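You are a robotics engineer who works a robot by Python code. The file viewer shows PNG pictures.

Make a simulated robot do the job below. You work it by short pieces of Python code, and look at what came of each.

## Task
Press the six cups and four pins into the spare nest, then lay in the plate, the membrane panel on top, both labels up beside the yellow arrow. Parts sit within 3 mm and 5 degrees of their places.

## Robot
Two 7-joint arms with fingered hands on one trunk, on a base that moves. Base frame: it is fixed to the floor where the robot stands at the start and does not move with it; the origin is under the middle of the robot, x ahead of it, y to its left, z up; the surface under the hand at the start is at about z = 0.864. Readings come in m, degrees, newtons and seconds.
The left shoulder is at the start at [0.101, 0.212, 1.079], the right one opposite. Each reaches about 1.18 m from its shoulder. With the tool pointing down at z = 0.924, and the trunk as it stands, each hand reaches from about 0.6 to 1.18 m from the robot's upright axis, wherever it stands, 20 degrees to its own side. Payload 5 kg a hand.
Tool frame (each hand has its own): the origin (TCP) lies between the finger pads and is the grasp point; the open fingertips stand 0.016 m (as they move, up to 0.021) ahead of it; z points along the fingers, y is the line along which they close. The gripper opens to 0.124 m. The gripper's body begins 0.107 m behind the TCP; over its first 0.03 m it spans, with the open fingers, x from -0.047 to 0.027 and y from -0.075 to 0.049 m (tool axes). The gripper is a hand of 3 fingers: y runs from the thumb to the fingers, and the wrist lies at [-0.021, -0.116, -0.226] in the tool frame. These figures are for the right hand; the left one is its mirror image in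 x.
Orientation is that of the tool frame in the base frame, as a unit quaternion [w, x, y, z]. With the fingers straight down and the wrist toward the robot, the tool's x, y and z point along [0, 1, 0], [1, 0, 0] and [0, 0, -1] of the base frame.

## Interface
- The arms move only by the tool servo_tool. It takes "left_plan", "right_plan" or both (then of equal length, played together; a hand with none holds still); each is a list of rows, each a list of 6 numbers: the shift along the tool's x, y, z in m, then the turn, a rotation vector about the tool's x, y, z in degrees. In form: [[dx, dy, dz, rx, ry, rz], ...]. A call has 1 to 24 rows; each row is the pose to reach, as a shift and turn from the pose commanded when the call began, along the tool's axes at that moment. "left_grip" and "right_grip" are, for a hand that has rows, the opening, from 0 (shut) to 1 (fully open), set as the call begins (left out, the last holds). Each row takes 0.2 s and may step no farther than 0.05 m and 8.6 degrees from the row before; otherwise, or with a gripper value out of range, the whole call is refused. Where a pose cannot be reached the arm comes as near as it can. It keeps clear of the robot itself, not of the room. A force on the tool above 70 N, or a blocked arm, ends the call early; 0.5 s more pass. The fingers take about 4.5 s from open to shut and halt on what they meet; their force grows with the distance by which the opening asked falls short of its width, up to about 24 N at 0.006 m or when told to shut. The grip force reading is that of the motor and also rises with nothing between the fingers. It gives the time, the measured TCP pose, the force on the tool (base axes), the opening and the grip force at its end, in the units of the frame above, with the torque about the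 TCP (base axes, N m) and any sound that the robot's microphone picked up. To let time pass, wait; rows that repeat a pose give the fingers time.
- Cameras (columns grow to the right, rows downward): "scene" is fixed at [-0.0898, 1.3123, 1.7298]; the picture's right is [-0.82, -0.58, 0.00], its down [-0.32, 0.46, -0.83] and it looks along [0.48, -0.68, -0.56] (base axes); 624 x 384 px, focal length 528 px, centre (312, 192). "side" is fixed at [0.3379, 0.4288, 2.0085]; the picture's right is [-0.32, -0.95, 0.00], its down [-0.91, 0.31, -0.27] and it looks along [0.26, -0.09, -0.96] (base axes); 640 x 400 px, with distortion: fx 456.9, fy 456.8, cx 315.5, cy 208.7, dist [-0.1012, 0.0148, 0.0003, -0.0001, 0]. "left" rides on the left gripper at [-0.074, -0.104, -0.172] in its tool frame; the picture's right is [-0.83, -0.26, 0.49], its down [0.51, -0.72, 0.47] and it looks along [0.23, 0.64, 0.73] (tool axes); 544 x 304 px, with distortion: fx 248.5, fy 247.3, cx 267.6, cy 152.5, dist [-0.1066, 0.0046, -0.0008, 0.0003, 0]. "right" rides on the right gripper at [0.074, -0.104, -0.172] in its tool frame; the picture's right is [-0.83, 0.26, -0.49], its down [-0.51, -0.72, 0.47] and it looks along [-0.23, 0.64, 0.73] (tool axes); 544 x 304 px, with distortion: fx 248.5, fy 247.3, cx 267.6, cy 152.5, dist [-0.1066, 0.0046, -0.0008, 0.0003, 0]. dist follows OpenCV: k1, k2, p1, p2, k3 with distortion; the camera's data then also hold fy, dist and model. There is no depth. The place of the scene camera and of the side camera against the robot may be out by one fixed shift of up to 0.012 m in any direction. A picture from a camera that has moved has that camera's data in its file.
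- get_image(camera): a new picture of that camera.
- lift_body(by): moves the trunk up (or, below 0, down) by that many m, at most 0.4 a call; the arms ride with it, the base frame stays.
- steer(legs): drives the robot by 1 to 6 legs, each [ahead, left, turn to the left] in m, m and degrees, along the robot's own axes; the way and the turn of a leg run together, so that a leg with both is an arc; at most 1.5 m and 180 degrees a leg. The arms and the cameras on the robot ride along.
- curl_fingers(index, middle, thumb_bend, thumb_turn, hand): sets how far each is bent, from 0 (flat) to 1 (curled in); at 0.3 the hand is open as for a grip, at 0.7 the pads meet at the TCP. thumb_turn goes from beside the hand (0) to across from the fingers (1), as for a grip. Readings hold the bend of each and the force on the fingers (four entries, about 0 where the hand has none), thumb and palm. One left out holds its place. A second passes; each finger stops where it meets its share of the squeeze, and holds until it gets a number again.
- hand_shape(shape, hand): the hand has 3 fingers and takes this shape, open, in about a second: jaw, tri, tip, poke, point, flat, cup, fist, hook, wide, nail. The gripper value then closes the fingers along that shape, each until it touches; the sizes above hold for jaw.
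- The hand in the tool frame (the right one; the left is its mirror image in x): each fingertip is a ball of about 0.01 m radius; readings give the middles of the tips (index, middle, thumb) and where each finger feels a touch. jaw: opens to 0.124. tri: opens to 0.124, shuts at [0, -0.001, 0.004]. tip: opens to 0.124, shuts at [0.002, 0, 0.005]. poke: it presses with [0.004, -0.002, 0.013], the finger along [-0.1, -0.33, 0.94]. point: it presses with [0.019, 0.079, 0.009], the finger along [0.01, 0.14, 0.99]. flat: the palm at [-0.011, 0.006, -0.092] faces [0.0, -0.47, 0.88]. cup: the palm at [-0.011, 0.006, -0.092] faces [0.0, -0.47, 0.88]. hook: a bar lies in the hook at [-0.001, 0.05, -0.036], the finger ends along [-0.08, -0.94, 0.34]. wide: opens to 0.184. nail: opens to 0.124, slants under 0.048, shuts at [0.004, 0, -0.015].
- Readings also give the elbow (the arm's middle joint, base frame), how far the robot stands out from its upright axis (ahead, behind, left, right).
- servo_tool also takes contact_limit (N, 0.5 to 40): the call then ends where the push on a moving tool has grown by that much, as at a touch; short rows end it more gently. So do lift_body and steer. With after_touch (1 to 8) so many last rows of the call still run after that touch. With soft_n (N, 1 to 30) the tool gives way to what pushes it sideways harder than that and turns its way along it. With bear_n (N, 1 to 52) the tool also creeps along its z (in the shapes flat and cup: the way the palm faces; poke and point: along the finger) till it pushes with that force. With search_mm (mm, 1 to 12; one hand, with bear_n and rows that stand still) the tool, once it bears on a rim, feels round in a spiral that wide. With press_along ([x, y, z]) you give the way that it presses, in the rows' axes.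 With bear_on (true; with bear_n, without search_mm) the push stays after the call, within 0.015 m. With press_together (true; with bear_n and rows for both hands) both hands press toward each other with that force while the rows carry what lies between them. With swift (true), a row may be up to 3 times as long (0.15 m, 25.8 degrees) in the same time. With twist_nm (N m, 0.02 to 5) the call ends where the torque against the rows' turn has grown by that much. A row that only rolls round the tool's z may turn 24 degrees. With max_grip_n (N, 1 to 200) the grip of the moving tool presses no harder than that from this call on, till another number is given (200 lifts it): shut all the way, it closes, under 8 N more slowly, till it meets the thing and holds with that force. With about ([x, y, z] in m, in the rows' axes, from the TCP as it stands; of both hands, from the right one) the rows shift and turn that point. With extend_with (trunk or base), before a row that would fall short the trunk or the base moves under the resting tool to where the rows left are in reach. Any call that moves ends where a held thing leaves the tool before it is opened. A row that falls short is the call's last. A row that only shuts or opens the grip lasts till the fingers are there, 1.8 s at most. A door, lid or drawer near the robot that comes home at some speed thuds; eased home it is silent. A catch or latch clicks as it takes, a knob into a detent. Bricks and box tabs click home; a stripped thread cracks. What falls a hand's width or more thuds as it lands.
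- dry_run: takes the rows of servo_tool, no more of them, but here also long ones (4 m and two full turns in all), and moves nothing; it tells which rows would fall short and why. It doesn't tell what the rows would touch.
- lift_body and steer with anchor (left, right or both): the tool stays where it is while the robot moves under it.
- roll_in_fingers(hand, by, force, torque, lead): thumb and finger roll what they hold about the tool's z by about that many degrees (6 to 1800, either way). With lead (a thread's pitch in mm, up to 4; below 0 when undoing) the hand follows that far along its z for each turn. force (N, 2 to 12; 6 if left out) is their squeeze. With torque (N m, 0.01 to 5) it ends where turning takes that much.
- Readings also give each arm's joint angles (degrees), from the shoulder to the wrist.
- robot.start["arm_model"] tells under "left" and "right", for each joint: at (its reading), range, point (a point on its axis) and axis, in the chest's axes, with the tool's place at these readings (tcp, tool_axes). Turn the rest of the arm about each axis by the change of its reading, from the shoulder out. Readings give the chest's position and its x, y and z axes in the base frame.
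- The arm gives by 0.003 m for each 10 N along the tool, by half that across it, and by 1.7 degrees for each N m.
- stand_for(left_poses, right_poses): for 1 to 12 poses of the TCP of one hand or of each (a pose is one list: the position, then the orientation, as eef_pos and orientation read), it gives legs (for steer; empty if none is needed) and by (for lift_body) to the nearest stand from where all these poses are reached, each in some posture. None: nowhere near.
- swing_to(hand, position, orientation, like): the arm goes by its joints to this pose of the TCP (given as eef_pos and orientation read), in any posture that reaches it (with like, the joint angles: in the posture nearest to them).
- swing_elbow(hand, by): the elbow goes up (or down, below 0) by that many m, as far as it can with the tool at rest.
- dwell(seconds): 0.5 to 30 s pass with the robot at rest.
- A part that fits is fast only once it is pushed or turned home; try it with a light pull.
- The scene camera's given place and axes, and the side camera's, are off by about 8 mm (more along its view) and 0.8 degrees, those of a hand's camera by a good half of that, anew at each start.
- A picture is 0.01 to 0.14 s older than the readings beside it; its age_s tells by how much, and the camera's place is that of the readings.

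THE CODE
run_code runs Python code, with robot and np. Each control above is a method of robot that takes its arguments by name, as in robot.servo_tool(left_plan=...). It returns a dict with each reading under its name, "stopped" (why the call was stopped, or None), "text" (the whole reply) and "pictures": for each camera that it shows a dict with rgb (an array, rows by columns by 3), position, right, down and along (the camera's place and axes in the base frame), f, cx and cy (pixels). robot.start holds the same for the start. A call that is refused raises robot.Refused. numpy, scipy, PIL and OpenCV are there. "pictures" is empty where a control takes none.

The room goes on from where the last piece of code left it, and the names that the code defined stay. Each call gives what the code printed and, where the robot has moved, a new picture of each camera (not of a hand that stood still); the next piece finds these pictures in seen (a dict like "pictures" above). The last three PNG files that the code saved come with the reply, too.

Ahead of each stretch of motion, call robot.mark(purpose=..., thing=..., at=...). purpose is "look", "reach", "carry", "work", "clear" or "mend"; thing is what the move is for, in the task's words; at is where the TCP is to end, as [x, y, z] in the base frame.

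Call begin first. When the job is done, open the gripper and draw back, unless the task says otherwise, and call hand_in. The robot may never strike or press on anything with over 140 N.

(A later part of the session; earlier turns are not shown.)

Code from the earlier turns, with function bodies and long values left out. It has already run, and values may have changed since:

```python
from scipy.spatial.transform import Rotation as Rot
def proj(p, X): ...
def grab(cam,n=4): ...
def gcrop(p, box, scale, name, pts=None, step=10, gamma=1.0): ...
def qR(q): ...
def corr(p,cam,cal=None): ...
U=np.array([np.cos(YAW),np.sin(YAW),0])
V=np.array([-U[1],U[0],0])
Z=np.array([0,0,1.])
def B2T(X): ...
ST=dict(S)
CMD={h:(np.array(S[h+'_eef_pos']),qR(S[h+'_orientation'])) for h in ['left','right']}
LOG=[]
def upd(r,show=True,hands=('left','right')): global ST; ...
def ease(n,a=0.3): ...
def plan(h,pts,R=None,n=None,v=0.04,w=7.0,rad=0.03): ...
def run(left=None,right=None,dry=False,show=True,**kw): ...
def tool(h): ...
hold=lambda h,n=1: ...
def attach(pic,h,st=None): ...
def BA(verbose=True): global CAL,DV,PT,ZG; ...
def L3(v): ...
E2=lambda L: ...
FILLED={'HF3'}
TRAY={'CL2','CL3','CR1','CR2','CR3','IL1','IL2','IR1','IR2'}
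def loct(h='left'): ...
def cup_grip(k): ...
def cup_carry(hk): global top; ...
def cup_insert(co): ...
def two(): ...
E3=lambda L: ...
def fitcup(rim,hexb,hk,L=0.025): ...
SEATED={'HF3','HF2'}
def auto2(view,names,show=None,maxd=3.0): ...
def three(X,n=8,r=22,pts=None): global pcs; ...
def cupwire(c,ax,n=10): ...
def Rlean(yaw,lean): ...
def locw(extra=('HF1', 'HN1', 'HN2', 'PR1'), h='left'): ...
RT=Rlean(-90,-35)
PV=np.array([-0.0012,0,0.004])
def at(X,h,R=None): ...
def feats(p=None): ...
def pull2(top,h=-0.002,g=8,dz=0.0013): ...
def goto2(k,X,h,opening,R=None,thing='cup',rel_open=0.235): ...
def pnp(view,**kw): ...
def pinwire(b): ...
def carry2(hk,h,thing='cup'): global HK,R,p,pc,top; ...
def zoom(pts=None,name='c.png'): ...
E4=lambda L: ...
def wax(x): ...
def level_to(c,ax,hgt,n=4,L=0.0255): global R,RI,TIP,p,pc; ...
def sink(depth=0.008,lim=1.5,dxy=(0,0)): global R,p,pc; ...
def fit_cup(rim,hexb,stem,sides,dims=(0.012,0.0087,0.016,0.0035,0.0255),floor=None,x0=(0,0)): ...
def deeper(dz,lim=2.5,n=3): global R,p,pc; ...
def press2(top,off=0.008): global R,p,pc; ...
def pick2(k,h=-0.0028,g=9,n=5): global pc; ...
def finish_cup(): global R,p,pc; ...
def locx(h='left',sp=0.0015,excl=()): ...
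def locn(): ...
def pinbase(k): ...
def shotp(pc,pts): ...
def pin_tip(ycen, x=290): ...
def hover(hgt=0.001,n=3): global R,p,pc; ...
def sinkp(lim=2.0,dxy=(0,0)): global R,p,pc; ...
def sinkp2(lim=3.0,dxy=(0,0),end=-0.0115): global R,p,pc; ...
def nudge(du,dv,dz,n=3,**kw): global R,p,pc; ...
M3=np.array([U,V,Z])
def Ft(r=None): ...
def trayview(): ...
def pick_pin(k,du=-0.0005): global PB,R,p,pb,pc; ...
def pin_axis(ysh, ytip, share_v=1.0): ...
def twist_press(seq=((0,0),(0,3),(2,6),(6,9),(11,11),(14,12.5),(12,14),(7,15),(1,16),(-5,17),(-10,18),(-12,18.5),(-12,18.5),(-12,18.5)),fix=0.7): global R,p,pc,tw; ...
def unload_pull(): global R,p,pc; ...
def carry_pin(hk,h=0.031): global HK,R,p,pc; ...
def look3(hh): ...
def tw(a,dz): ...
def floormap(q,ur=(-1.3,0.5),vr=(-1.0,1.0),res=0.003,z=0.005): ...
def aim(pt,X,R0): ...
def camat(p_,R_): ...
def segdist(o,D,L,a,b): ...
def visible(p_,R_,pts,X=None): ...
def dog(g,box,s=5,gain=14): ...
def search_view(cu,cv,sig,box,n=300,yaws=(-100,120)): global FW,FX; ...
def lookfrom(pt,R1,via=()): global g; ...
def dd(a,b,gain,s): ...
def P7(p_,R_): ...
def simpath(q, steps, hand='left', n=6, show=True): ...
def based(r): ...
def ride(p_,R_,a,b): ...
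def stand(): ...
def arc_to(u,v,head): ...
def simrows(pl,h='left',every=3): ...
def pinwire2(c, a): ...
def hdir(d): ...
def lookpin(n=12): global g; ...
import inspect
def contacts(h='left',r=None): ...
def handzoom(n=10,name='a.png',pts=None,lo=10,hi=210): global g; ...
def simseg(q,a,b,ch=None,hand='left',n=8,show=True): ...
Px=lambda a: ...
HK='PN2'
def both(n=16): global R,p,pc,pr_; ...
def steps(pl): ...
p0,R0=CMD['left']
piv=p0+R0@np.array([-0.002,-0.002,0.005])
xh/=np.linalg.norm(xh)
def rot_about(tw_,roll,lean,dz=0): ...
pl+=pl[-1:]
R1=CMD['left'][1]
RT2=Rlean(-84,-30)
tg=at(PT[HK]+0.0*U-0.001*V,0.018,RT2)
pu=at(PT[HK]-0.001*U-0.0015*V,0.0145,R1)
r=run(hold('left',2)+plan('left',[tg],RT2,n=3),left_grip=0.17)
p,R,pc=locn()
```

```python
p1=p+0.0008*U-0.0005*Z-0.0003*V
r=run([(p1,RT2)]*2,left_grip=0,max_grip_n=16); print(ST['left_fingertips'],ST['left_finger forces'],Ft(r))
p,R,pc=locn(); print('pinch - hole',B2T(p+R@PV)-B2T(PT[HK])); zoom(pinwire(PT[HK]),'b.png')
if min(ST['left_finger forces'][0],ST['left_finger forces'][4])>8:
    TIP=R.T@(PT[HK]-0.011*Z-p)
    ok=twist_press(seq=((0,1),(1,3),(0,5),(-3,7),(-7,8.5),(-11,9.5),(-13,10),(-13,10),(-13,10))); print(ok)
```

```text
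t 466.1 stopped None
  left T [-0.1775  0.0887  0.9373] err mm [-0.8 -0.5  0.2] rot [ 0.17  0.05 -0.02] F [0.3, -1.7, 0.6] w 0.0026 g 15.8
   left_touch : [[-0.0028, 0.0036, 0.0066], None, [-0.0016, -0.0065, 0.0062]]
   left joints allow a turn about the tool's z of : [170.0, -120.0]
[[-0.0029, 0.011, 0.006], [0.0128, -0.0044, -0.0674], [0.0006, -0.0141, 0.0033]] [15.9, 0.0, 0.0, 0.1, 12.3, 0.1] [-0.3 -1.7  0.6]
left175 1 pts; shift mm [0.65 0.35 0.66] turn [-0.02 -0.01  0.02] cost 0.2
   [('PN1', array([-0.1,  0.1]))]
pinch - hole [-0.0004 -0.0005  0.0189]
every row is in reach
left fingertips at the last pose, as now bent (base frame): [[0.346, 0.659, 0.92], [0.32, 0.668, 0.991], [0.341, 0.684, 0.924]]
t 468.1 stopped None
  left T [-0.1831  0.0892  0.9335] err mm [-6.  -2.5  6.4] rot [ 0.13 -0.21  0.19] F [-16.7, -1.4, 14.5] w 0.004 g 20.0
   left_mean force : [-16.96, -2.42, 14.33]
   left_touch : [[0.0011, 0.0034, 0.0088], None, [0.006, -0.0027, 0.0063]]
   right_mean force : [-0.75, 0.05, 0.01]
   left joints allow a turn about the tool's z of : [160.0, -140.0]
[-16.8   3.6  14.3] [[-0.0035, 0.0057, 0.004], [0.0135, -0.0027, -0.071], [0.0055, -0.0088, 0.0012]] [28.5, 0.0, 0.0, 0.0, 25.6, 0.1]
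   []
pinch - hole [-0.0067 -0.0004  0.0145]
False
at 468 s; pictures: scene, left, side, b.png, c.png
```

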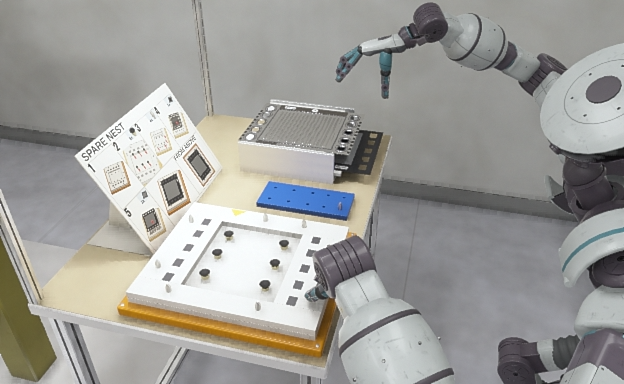

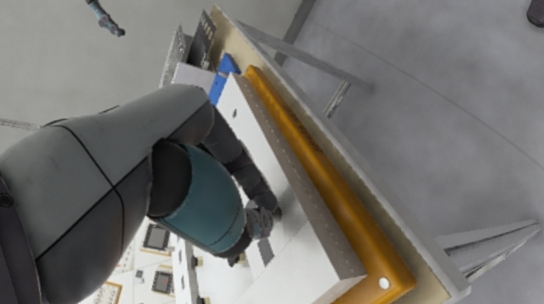

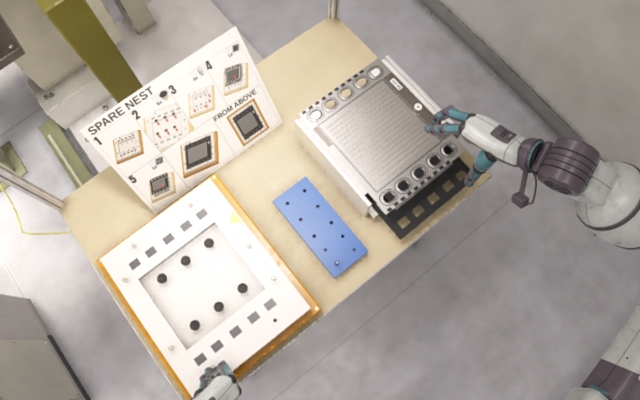

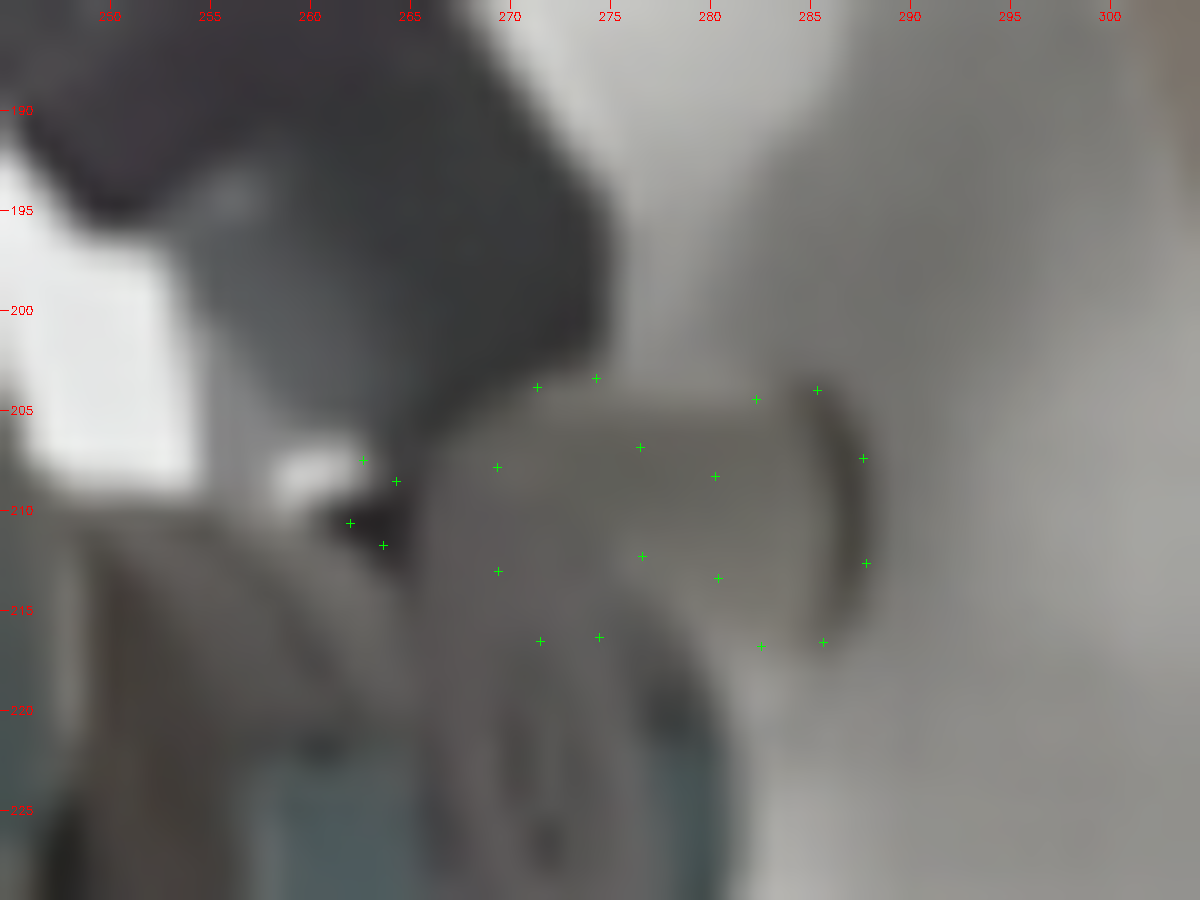

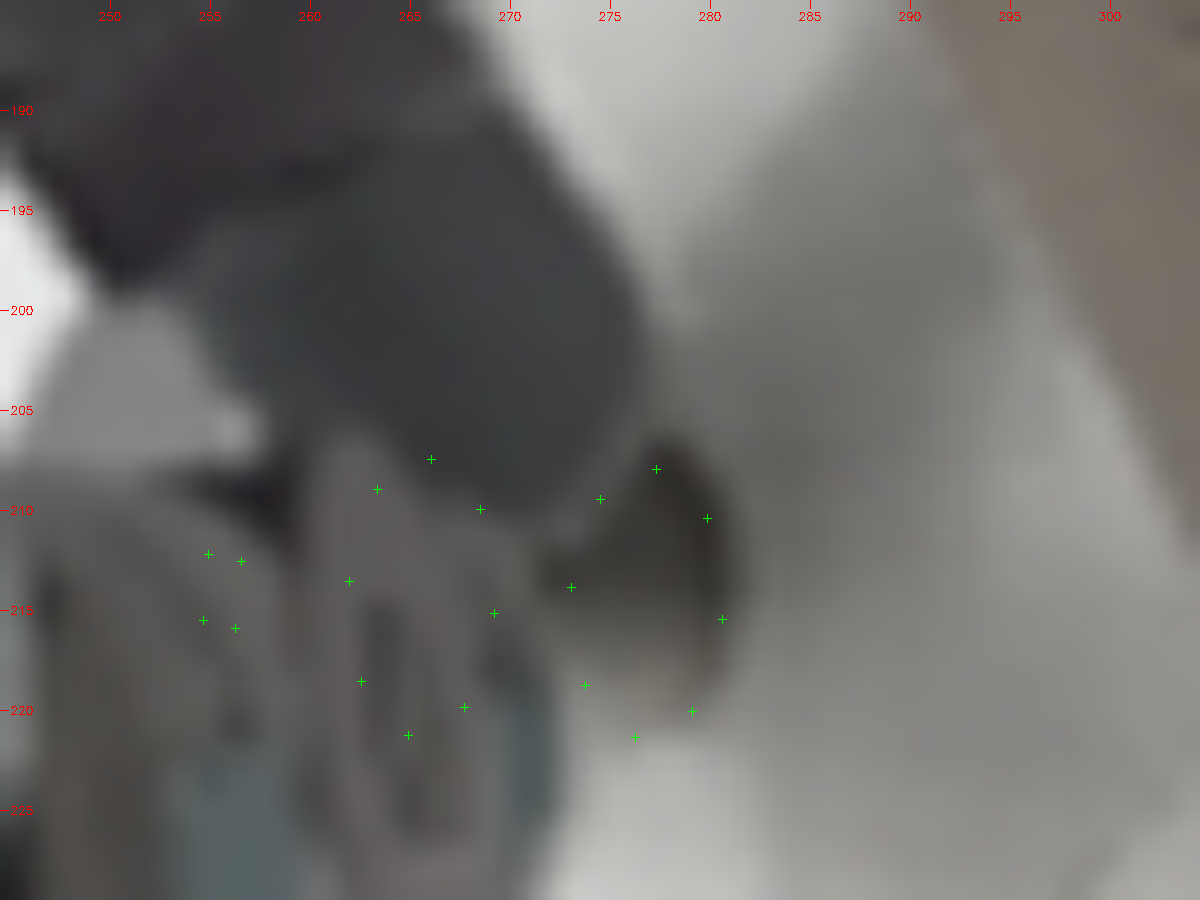

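```python
R1=CMD['left'][1]
FD=np.array([0.1,-0.33,0.94]); FD/=np.linalg.norm(FD)
RP=Rlean(-90,0); RP=Rot.align_vectors([-Z],[RP@FD])[0].as_matrix()@RP
robot.mark(purpose='mend',thing='pin',at=L3(PT[HK]+0.036*Z))
r=run([(p+0.001*U,R1)]*2,left_grip=0.17,show=False); print(Ft(r),r.get('heard'),ST['left_finger forces'])
tg=at(PT[HK],0.05,RP)
pl=plan('left',[p+0.015*Z,tg],RP,rad=0.01)
if 'short' not in run(pl,dry=True)['text']:
    r=run(pl); r=upd(robot.hand_shape(shape='poke',hand='left'),True,['left']); print(ST['left_fingertips'])
    p,R,pc=locn(); CMD['left']=(p,RP); gcrop(pc,(245,185,325,245),15,'c.png',proj(pc,pinwire(PT[HK])+[p+R@np.array(ST['left_fingertips'][0])]),step=5,gamma=0.8)
```

```text
[-4.7  1.3  1.6] None [3.5, 0.0, 0.1, 0.0, 2.1, 0.1]
every row is in reach
left fingertips at the last pose, as now bent (base frame): [[0.345, 0.66, 0.968], [0.355, 0.703, 1.032], [0.345, 0.685, 0.962]]
t 471.1 stopped None
  left T [-0.1736  0.0909  0.969 ] err mm [0.1 0.2 0.4] rot [-0.05  0.07  0.19] F [0.2, 0.0, -0.5] w 0.0216 g 0.0
   left joints allow a turn about the tool's z of : [120.0, -230.0]
t 472.7 stopped None
  left T [-0.1736  0.0908  0.9687] err mm [0.1 0.1 0.1] rot [ 0.14 -0.27  0.12] F [0.2, 0.0, 0.2] w 0.0 g 0.0
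[[-0.003, 0.0092, 0.0057], [0.0129, -0.004, -0.0497], [-0.0128, -0.0002, -0.0467]]
left177 1 pts; shift mm [ 0.02  0.02 -0.01] turn [ 0. -0.  0.] cost 0.0
   [('PN1', array([-0., -0.]))]
at 473 s; pictures: scene, left, side, c.png
```

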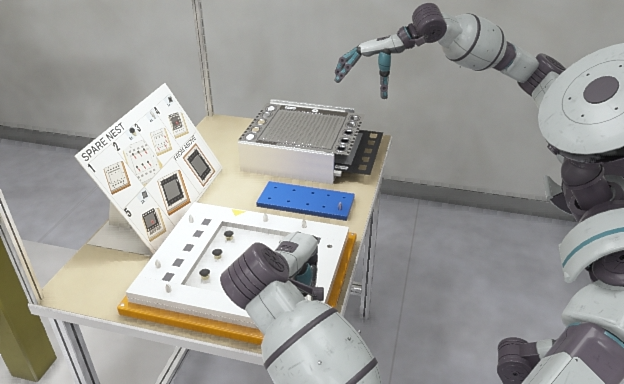

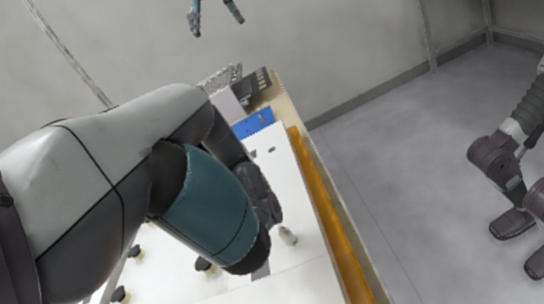

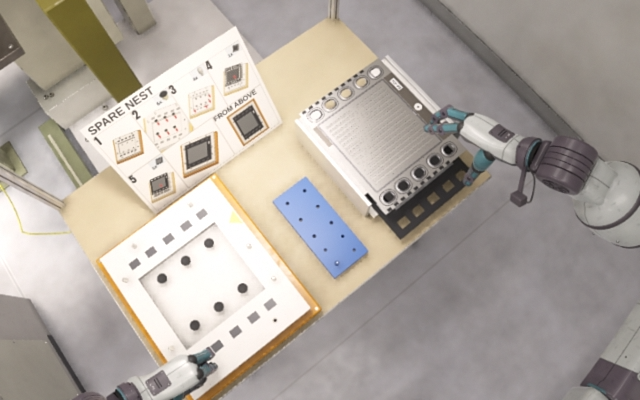

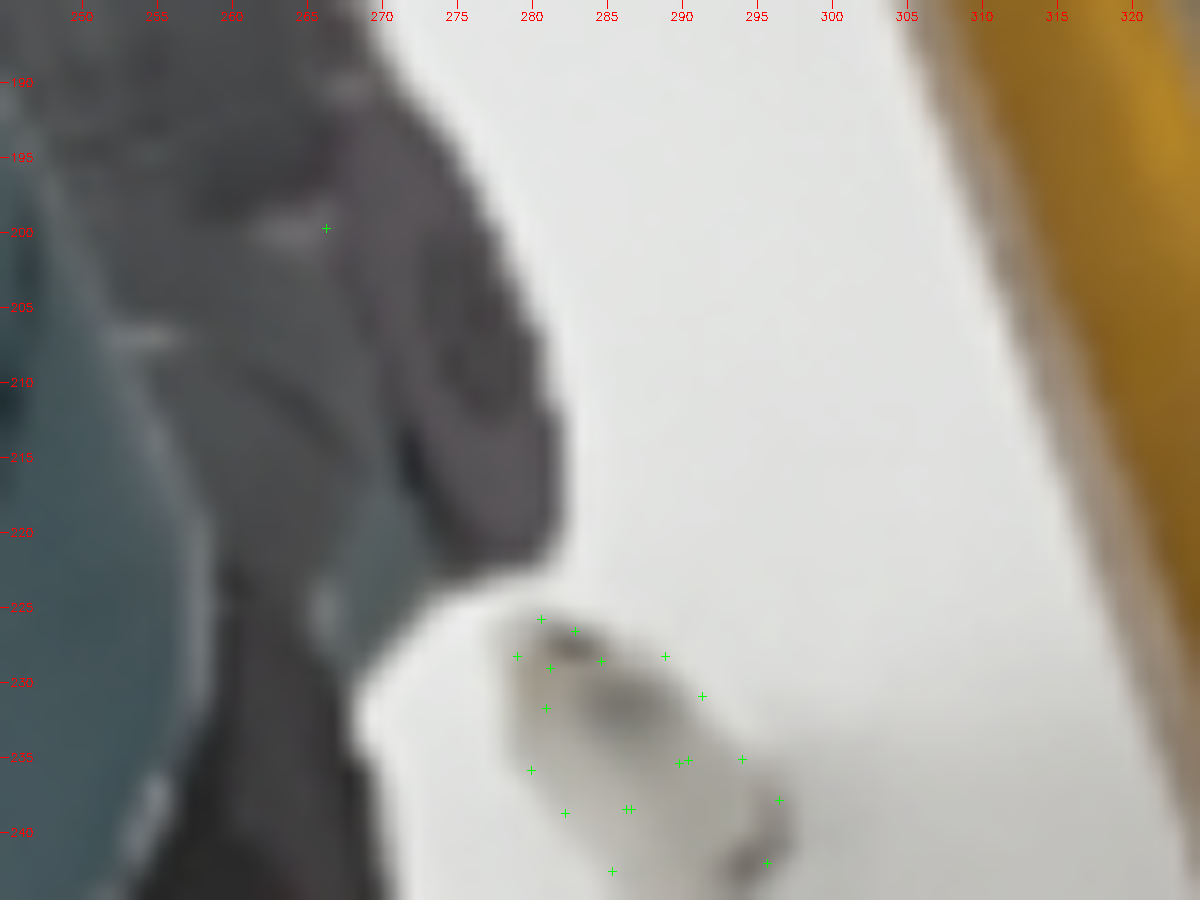

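```python
IT=np.array(ST['left_fingertips'][0]); pt=PT[HK]+0.032*Z-0.0008*V-R@IT
robot.mark(purpose='work',thing='pin',at=L3(pt-0.001*Z))
r=run(plan('left',[pt+0.004*Z],RP,n=3),show=False)
r=run([(pt-z*0.001*Z,RP) for z in (-1,1,3,5,7,9,11,12.5,14,15.5)],contact_limit=26); print(Ft(r),ST['left_fingertips'],ST['left_finger forces'],r.get('heard'))
if 'left_touch' in r: contacts()
print(B2T(PT[HK]))
p,R,pc=locn(); gcrop(pc,(245,185,325,245),15,'c.png',proj(pc,pinwire(PT[HK])),step=5,gamma=0.8)
```

```text
t 476.6 stopped stopped in row 10 (left hand): the force on the tool changed by as much as was asked; the commanded pose now lies on the row's line, as far along as the tool got
  left T [-0.1724  0.1     0.946 ] err mm [-0.7  0.6 12.5] rot [-0.45 -0.34  0.28] F [1.7, 0.1, 2.5] w 0.0 g 0.1
   left_touch : [[-0.0028, 0.005, 0.0138], None, None]
   left joints allow a turn about the tool's z of : [120.0, -230.0]
   heard : snap
   stopped in row 10 (left hand) : the force on the tool changed by as much as was asked; the commanded pose now lies on the row's line, as far along as the tool got
[ 1.6 -0.5  2.5] [[-0.0052, 0.0011, 0.004], [0.013, -0.0038, -0.0566], [-0.0083, -0.004, -0.0501]] [2.6, 0.0, 0.0, 0.0, 0.0, 0.0] snap
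0 tip [-0.1779  0.0977  0.9431] touch [-0.1764  0.0906  0.935 ] dist 10.8 dir [ 0.14 -0.65 -0.75]
[-0.1754  0.0895  0.915 ]
left178 1 pts; shift mm [ 0.42 -0.15  0.71] turn [-0.02 -0.01  0.01] cost 0.2
   [('PN1', array([-0. ,  0.1]))]
at 477 s; pictures: scene, left, side, c.png
```

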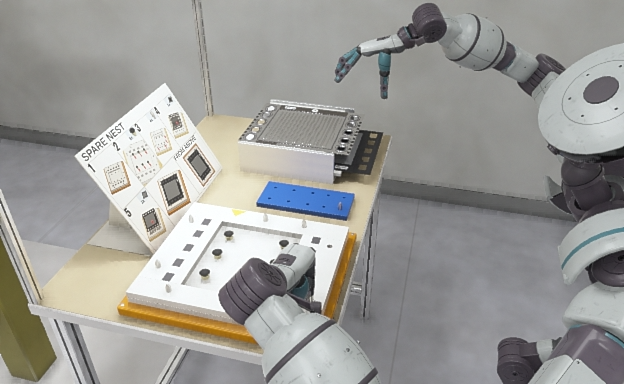

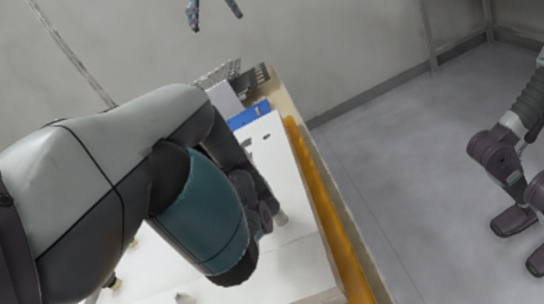

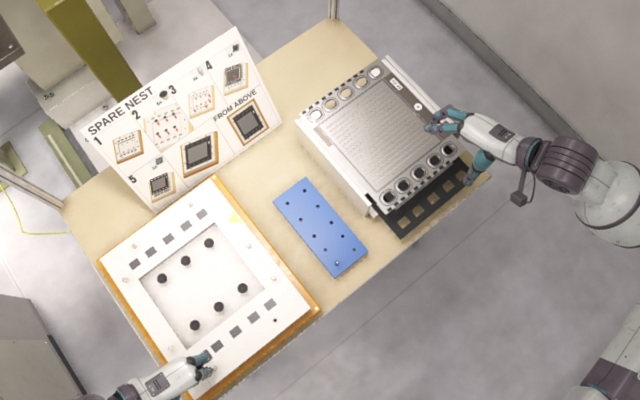

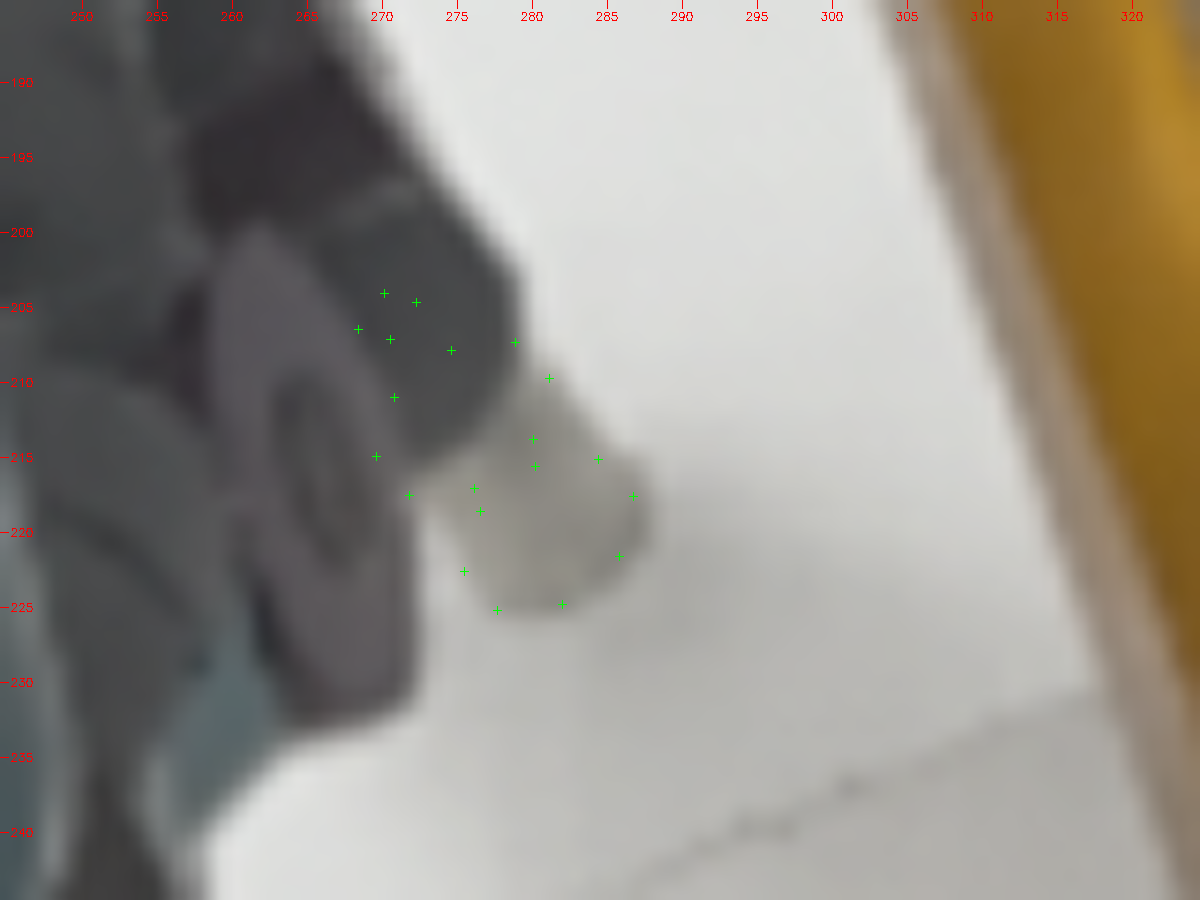

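```python
robot.mark(purpose='reach',thing='pin',at=L3(at(PT[HK],0.016)))
CMD['left']=(p,RP)
r=run(plan('left',[p+0.008*Z,at(PT[HK],0.045)],RT,rad=0.005),show=False)
r=upd(robot.hand_shape(shape='tip',hand='left'),False); print(ST['left_fingertips'])
r=run(plan('left',[at(PT[HK]-0.0005*U,0.0165)],RT,n=6),left_grip=0.22); print(ST['left_fingertips'],ST['left_finger forces'])
p,R,pc=locn(); CMD['left']=(p,RT); print('pinch - hole',B2T(p+R@PV)-B2T(PT[HK])); zoom(pinwire(PT[HK]))
```

```text
[[0.0005, 0.0697, 0.0038], [0.013, -0.0038, -0.0566], [0.0005, -0.0681, 0.0031]]
t 481.6 stopped None
  left T [-0.177   0.0876  0.9332] err mm [ 0.8 -1.7 -2.2] rot [ 0.09 -0.09 -0.09] F [-0.7, 0.4, -0.7] w 0.0325 g 2.5
   left joints allow a turn about the tool's z of : [170.0, -80.0]
[[-0.0013, 0.0221, 0.0049], [0.0134, -0.004, -0.0571], [0.0001, -0.0272, 0.0025]] [0.0, 0.0, 0.1, 0.0, 0.0, 0.0]
left179 1 pts; shift mm [-0.    0.23 -0.4 ] turn [0.01 0.   0.  ] cost 0.1
   [('PN1', array([ 0. , -0.1]))]
pinch - hole [-0.0003 -0.0016  0.0139]
at 482 s; pictures: scene, left, side, c.png
```

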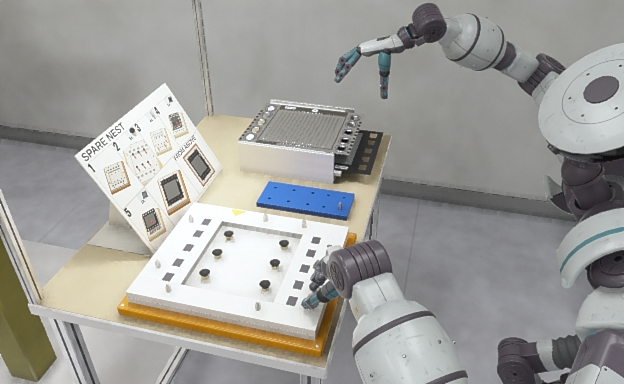

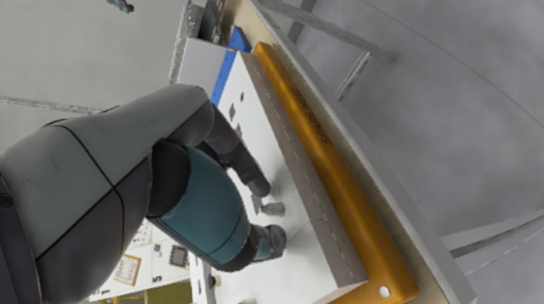

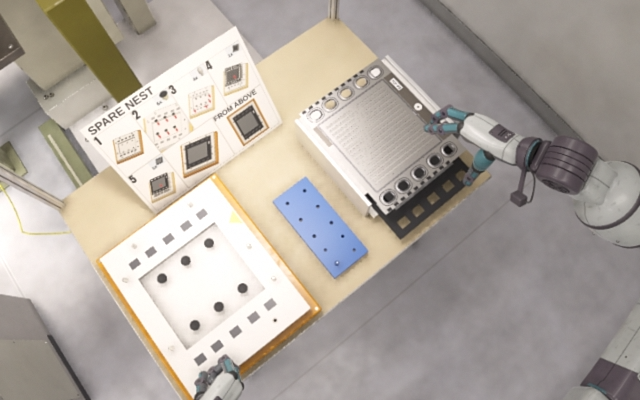

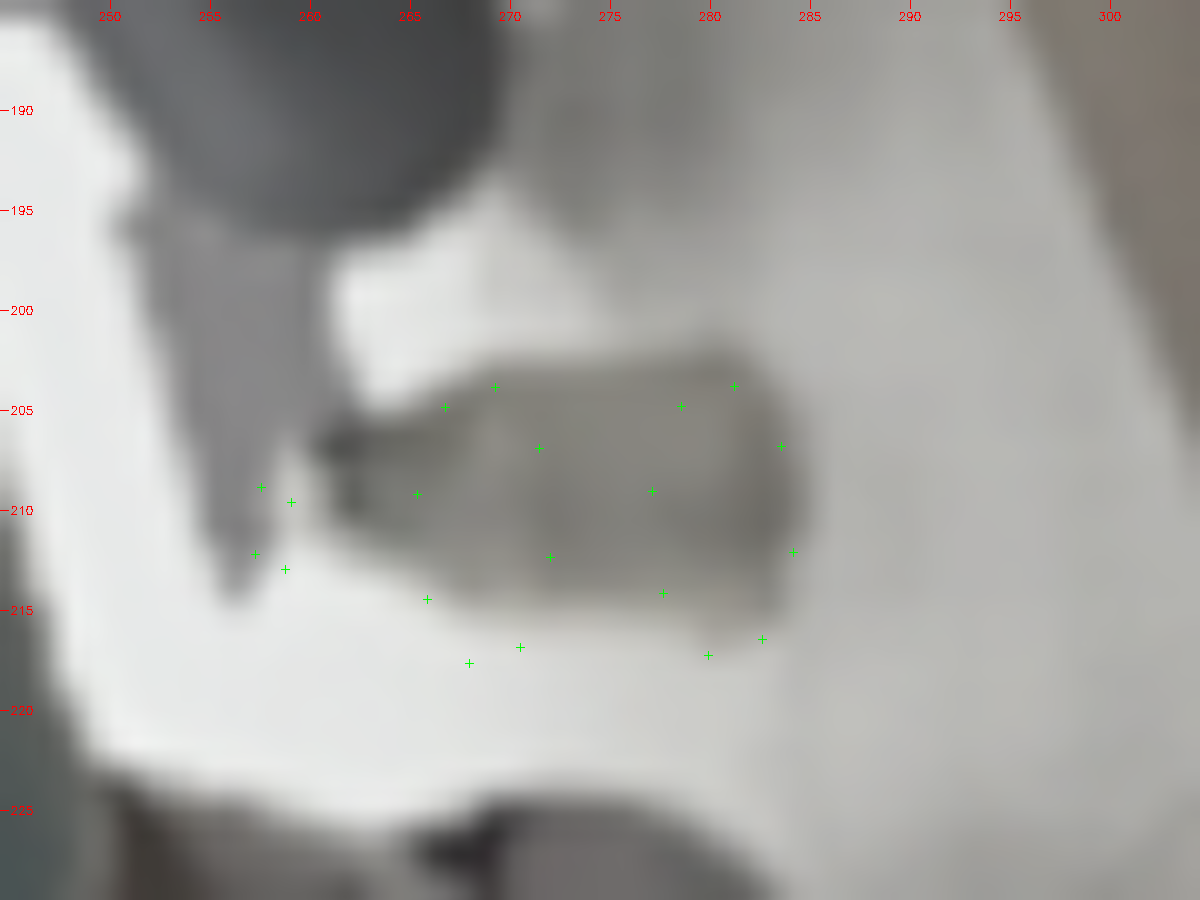

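```python
robot.mark(purpose='work',thing='pin',at=L3(p+0.002*Z))
p1=p+0.0015*Z
r=run([(p1,RT)]*3,left_grip=0,max_grip_n=10,show=False); F=Ft(r); print(F,ST['left_finger forces'],r.get('heard'))
p3=p1+0.001*(F[0]/3.0*U+F[1]/3.0*V+min((F[2]+2.4)/1.5,3)*Z)
r=run([(p3,RT)]*3,show=False); print('pull',Ft(r),ST['left_finger forces'],r.get('heard'))
p,R,pc=locn(); print('pinch - hole',B2T(p+R@PV)-B2T(PT[HK])); zoom(pinwire(PT[HK]))
```

```text
[-0.4 -0.7  0.2] [1.6, 0.1, 0.0, 0.1, 0.0, 0.0] None
pull [ 0.3 -1.6 -0.4] [6.9, 0.0, 0.0, 0.0, 5.2, 0.0] None
left180 1 pts; shift mm [-0.16  0.24 -0.74] turn [ 0.02  0.01 -0.  ] cost 0.2
   [('PN1', array([ 0.1, -0.1]))]
pinch - hole [-0.0002 -0.0011  0.018 ]
at 484 s; pictures: scene, left, side, c.png
```

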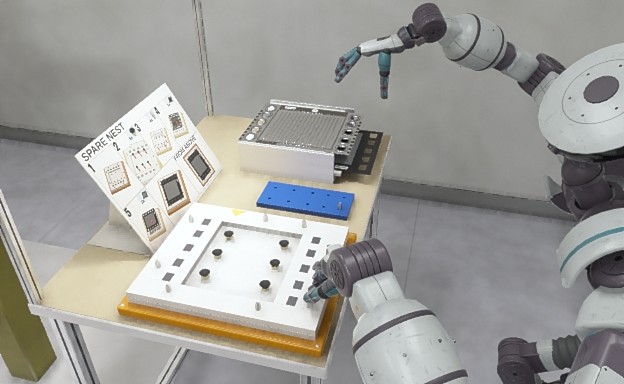

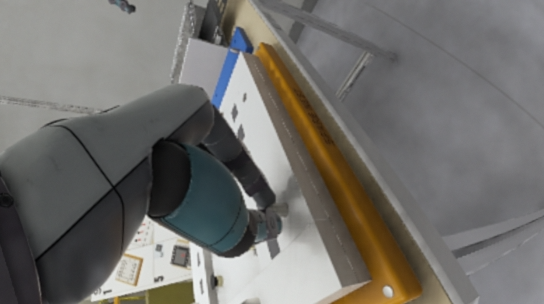

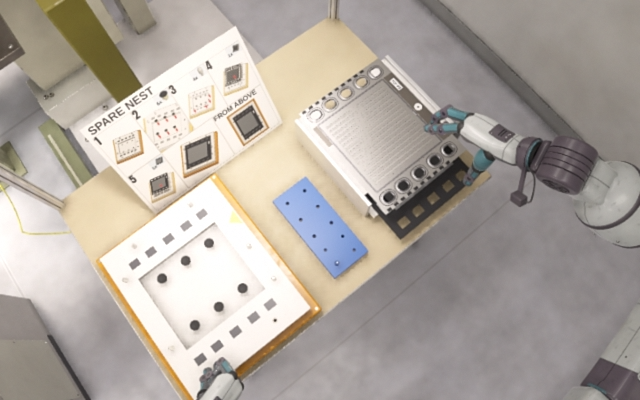

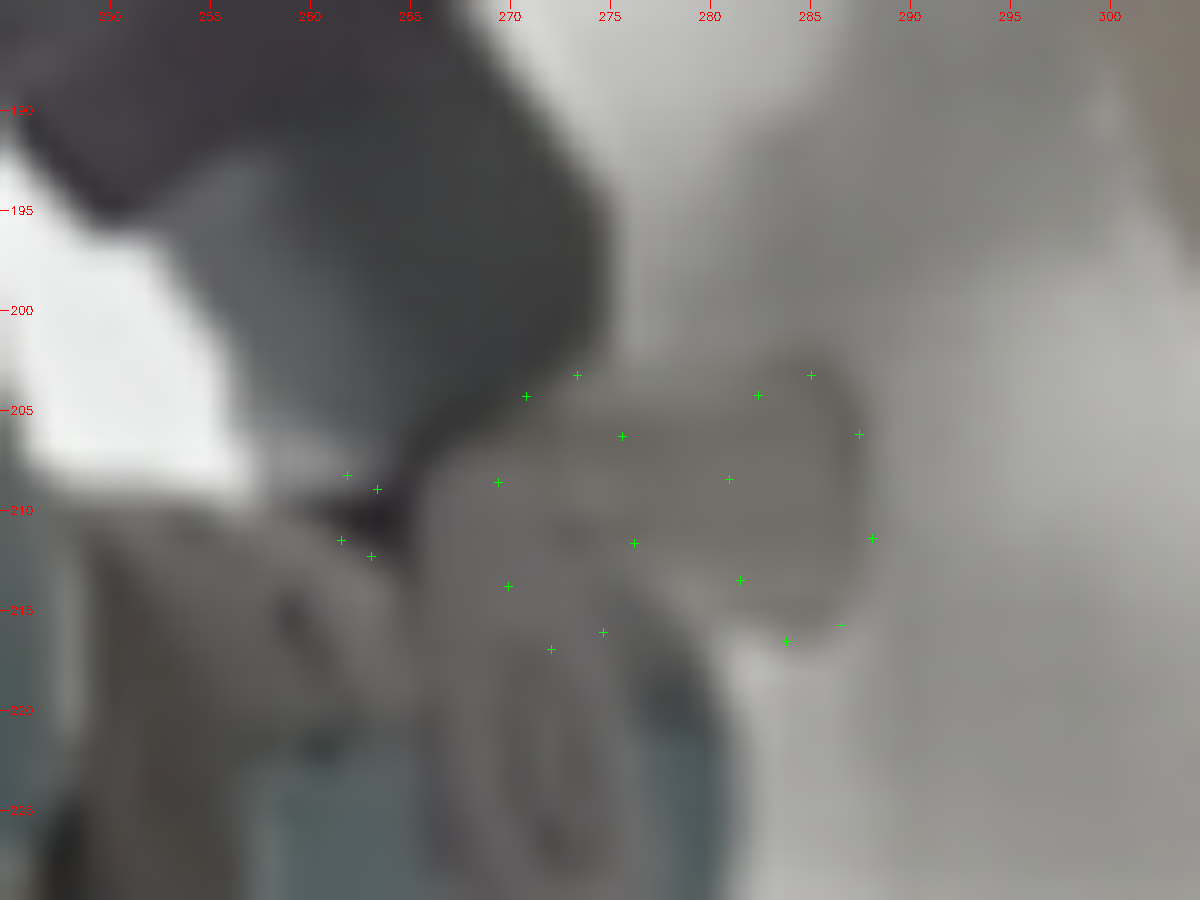

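```python
p3=p3+0.0013*Z
r=run([(p3,RT)]*3,show=False); print('pull',Ft(r),ST['left_finger forces'],r.get('heard'))
p,R,pc=locn(); print('pinch - hole',B2T(p+R@PV)-B2T(PT[HK])); zoom(pinwire(PT[HK]))
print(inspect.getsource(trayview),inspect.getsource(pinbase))
```

```text
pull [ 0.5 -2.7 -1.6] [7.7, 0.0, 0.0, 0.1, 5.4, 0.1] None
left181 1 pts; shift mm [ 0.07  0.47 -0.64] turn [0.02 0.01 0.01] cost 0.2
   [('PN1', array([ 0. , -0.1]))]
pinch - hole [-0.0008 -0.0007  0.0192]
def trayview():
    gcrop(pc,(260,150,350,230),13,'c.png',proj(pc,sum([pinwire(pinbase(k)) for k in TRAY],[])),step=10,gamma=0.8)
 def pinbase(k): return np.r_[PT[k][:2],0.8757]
at 485 s; pictures: scene, side, c.png
```

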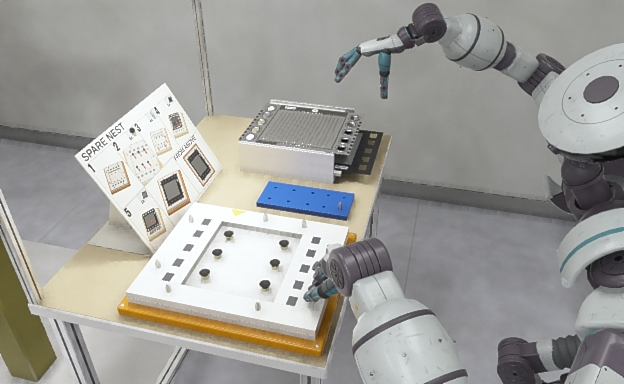

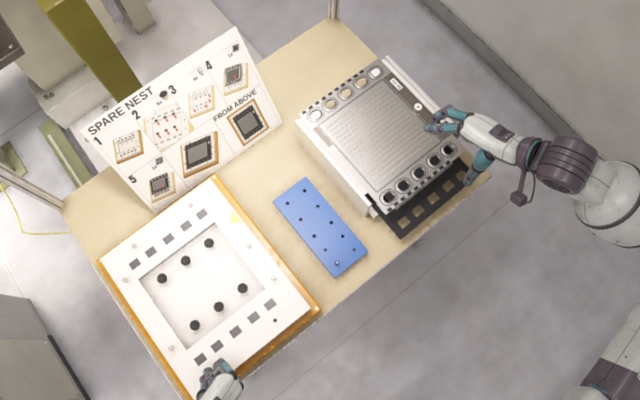

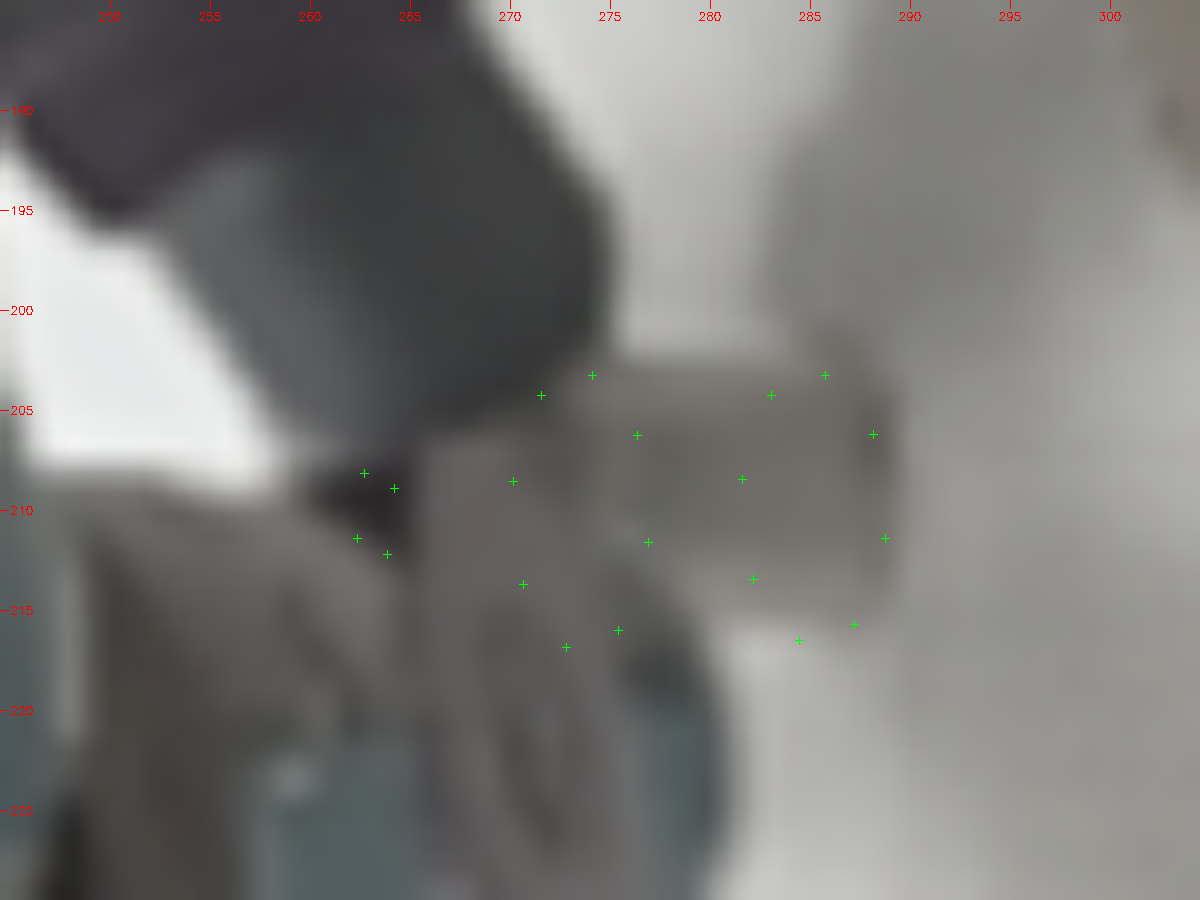

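```python
SEATED.add('PN2'); FILLED.add('PN2'); print(FILLED,TRAY,B2T(PT['IL2']))
CMD['left']=(p,RT)
ok=goto2('IL2',PT['IL2'],0.012,0.2,thing='pin',rel_open=0.2); print(ok,ST['left_joint angles'],B2T(ST['left_elbow']),LOG[-1].get('heard'))
p,R,pc=loct(); trayview(); print('pinch - base',B2T(p+R@PV)-B2T(pinbase('IL2')))
```

```text
{'HN2', 'PR1', 'PN2', 'HF1', 'HF2', 'HN3', 'HN1', 'HF3', 'PR2'} {'IL2'} [-0.1601 -0.288   0.8976]
every row is in reach
left fingertips at the last pose, as now bent (base frame): [[0.497, 0.299, 0.908], [0.466, 0.317, 0.968], [0.481, 0.343, 0.911]]
t 489.5 stopped None
  left T [-0.1604 -0.2887  0.9139] err mm [ 1.2 -0.2  0.4] rot [ 0.09 -0.09 -0.09] F [-0.4, 0.9, -0.4] w 0.0261 g 0.1
   left joints allow a turn about the tool's z of : [190.0, -150.0]
True [104.0, 22.7, -60.9, 118.7, 52.7, -75.2, -17.1] [-0.3187  0.2224  0.9138] None
  left182 [] reading off by [ 0. -0.  0.]
pinch - base [ 0.0011 -0.0006  0.0342]
at 489 s; pictures: scene, left, side, c.png
```

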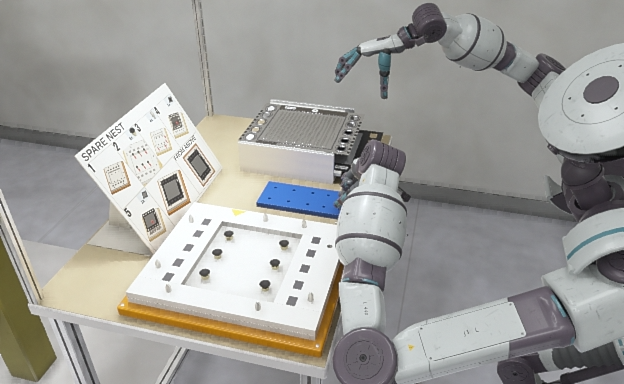

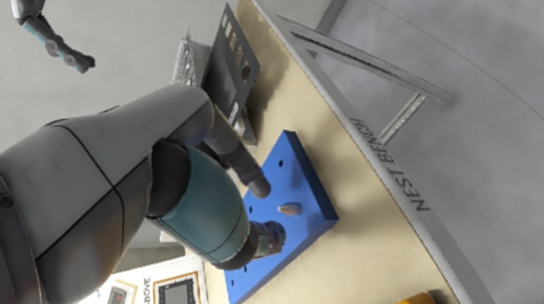

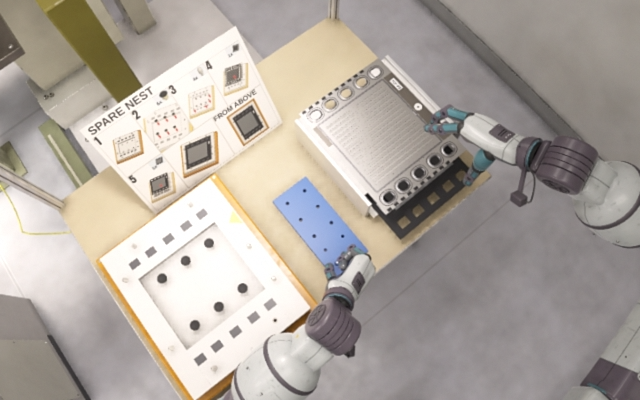

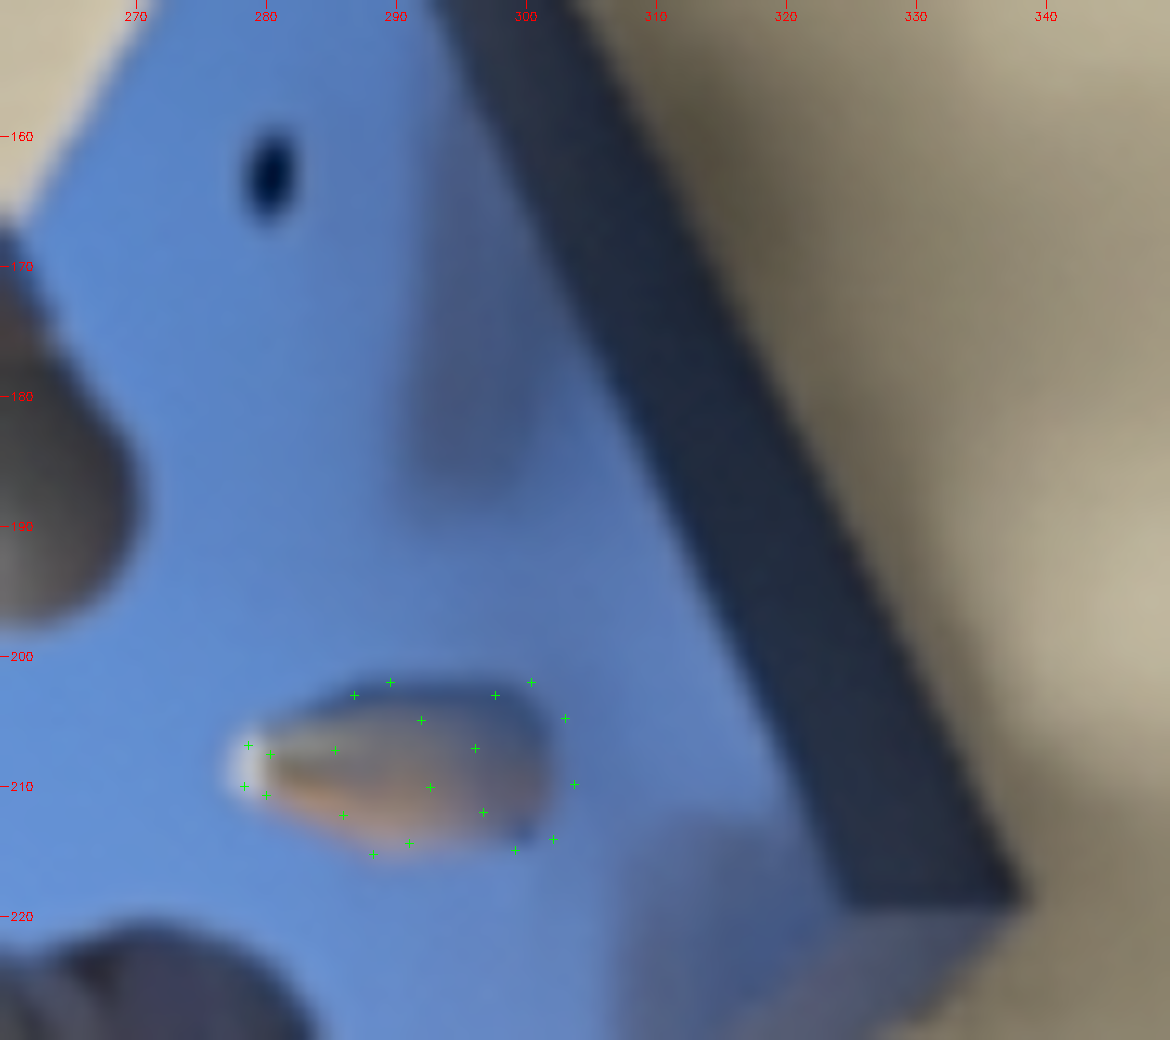

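```python
GL_rack=corr(attach(grab('left',12),'left'),'left'); GR_rack=corr(attach(grab('right',12),'right'),'right')
pb=pinbase('IL2'); CMD['left']=(p,RT)
r=run(plan('left',[at(pb-0.0003*U,0.0162)],RT,n=3)); print(B2T(ST['left_elbow']))
TRAY.clear(); p,R,pc=loct(); print('pinch - base',B2T(p+R@PV)-B2T(pb)); zoom(pinwire(pb))
```

```text
t 490.6 stopped None
  left T [-0.1627 -0.2877  0.8945] err mm [-1.  -0.  -1.4] rot [ 0.09 -0.09 -0.09] F [0.5, 0.0, 0.4] w 0.0261 g 0.0
   left joints allow a turn about the tool's z of : [200.0, -150.0]
[-0.3262  0.2267  0.9069]
  left183 [] reading off by [ 0. -0.  0.]
pinch - base [-0.0012  0.0003  0.0148]
at 491 s; pictures: scene, left, side, c.png
```

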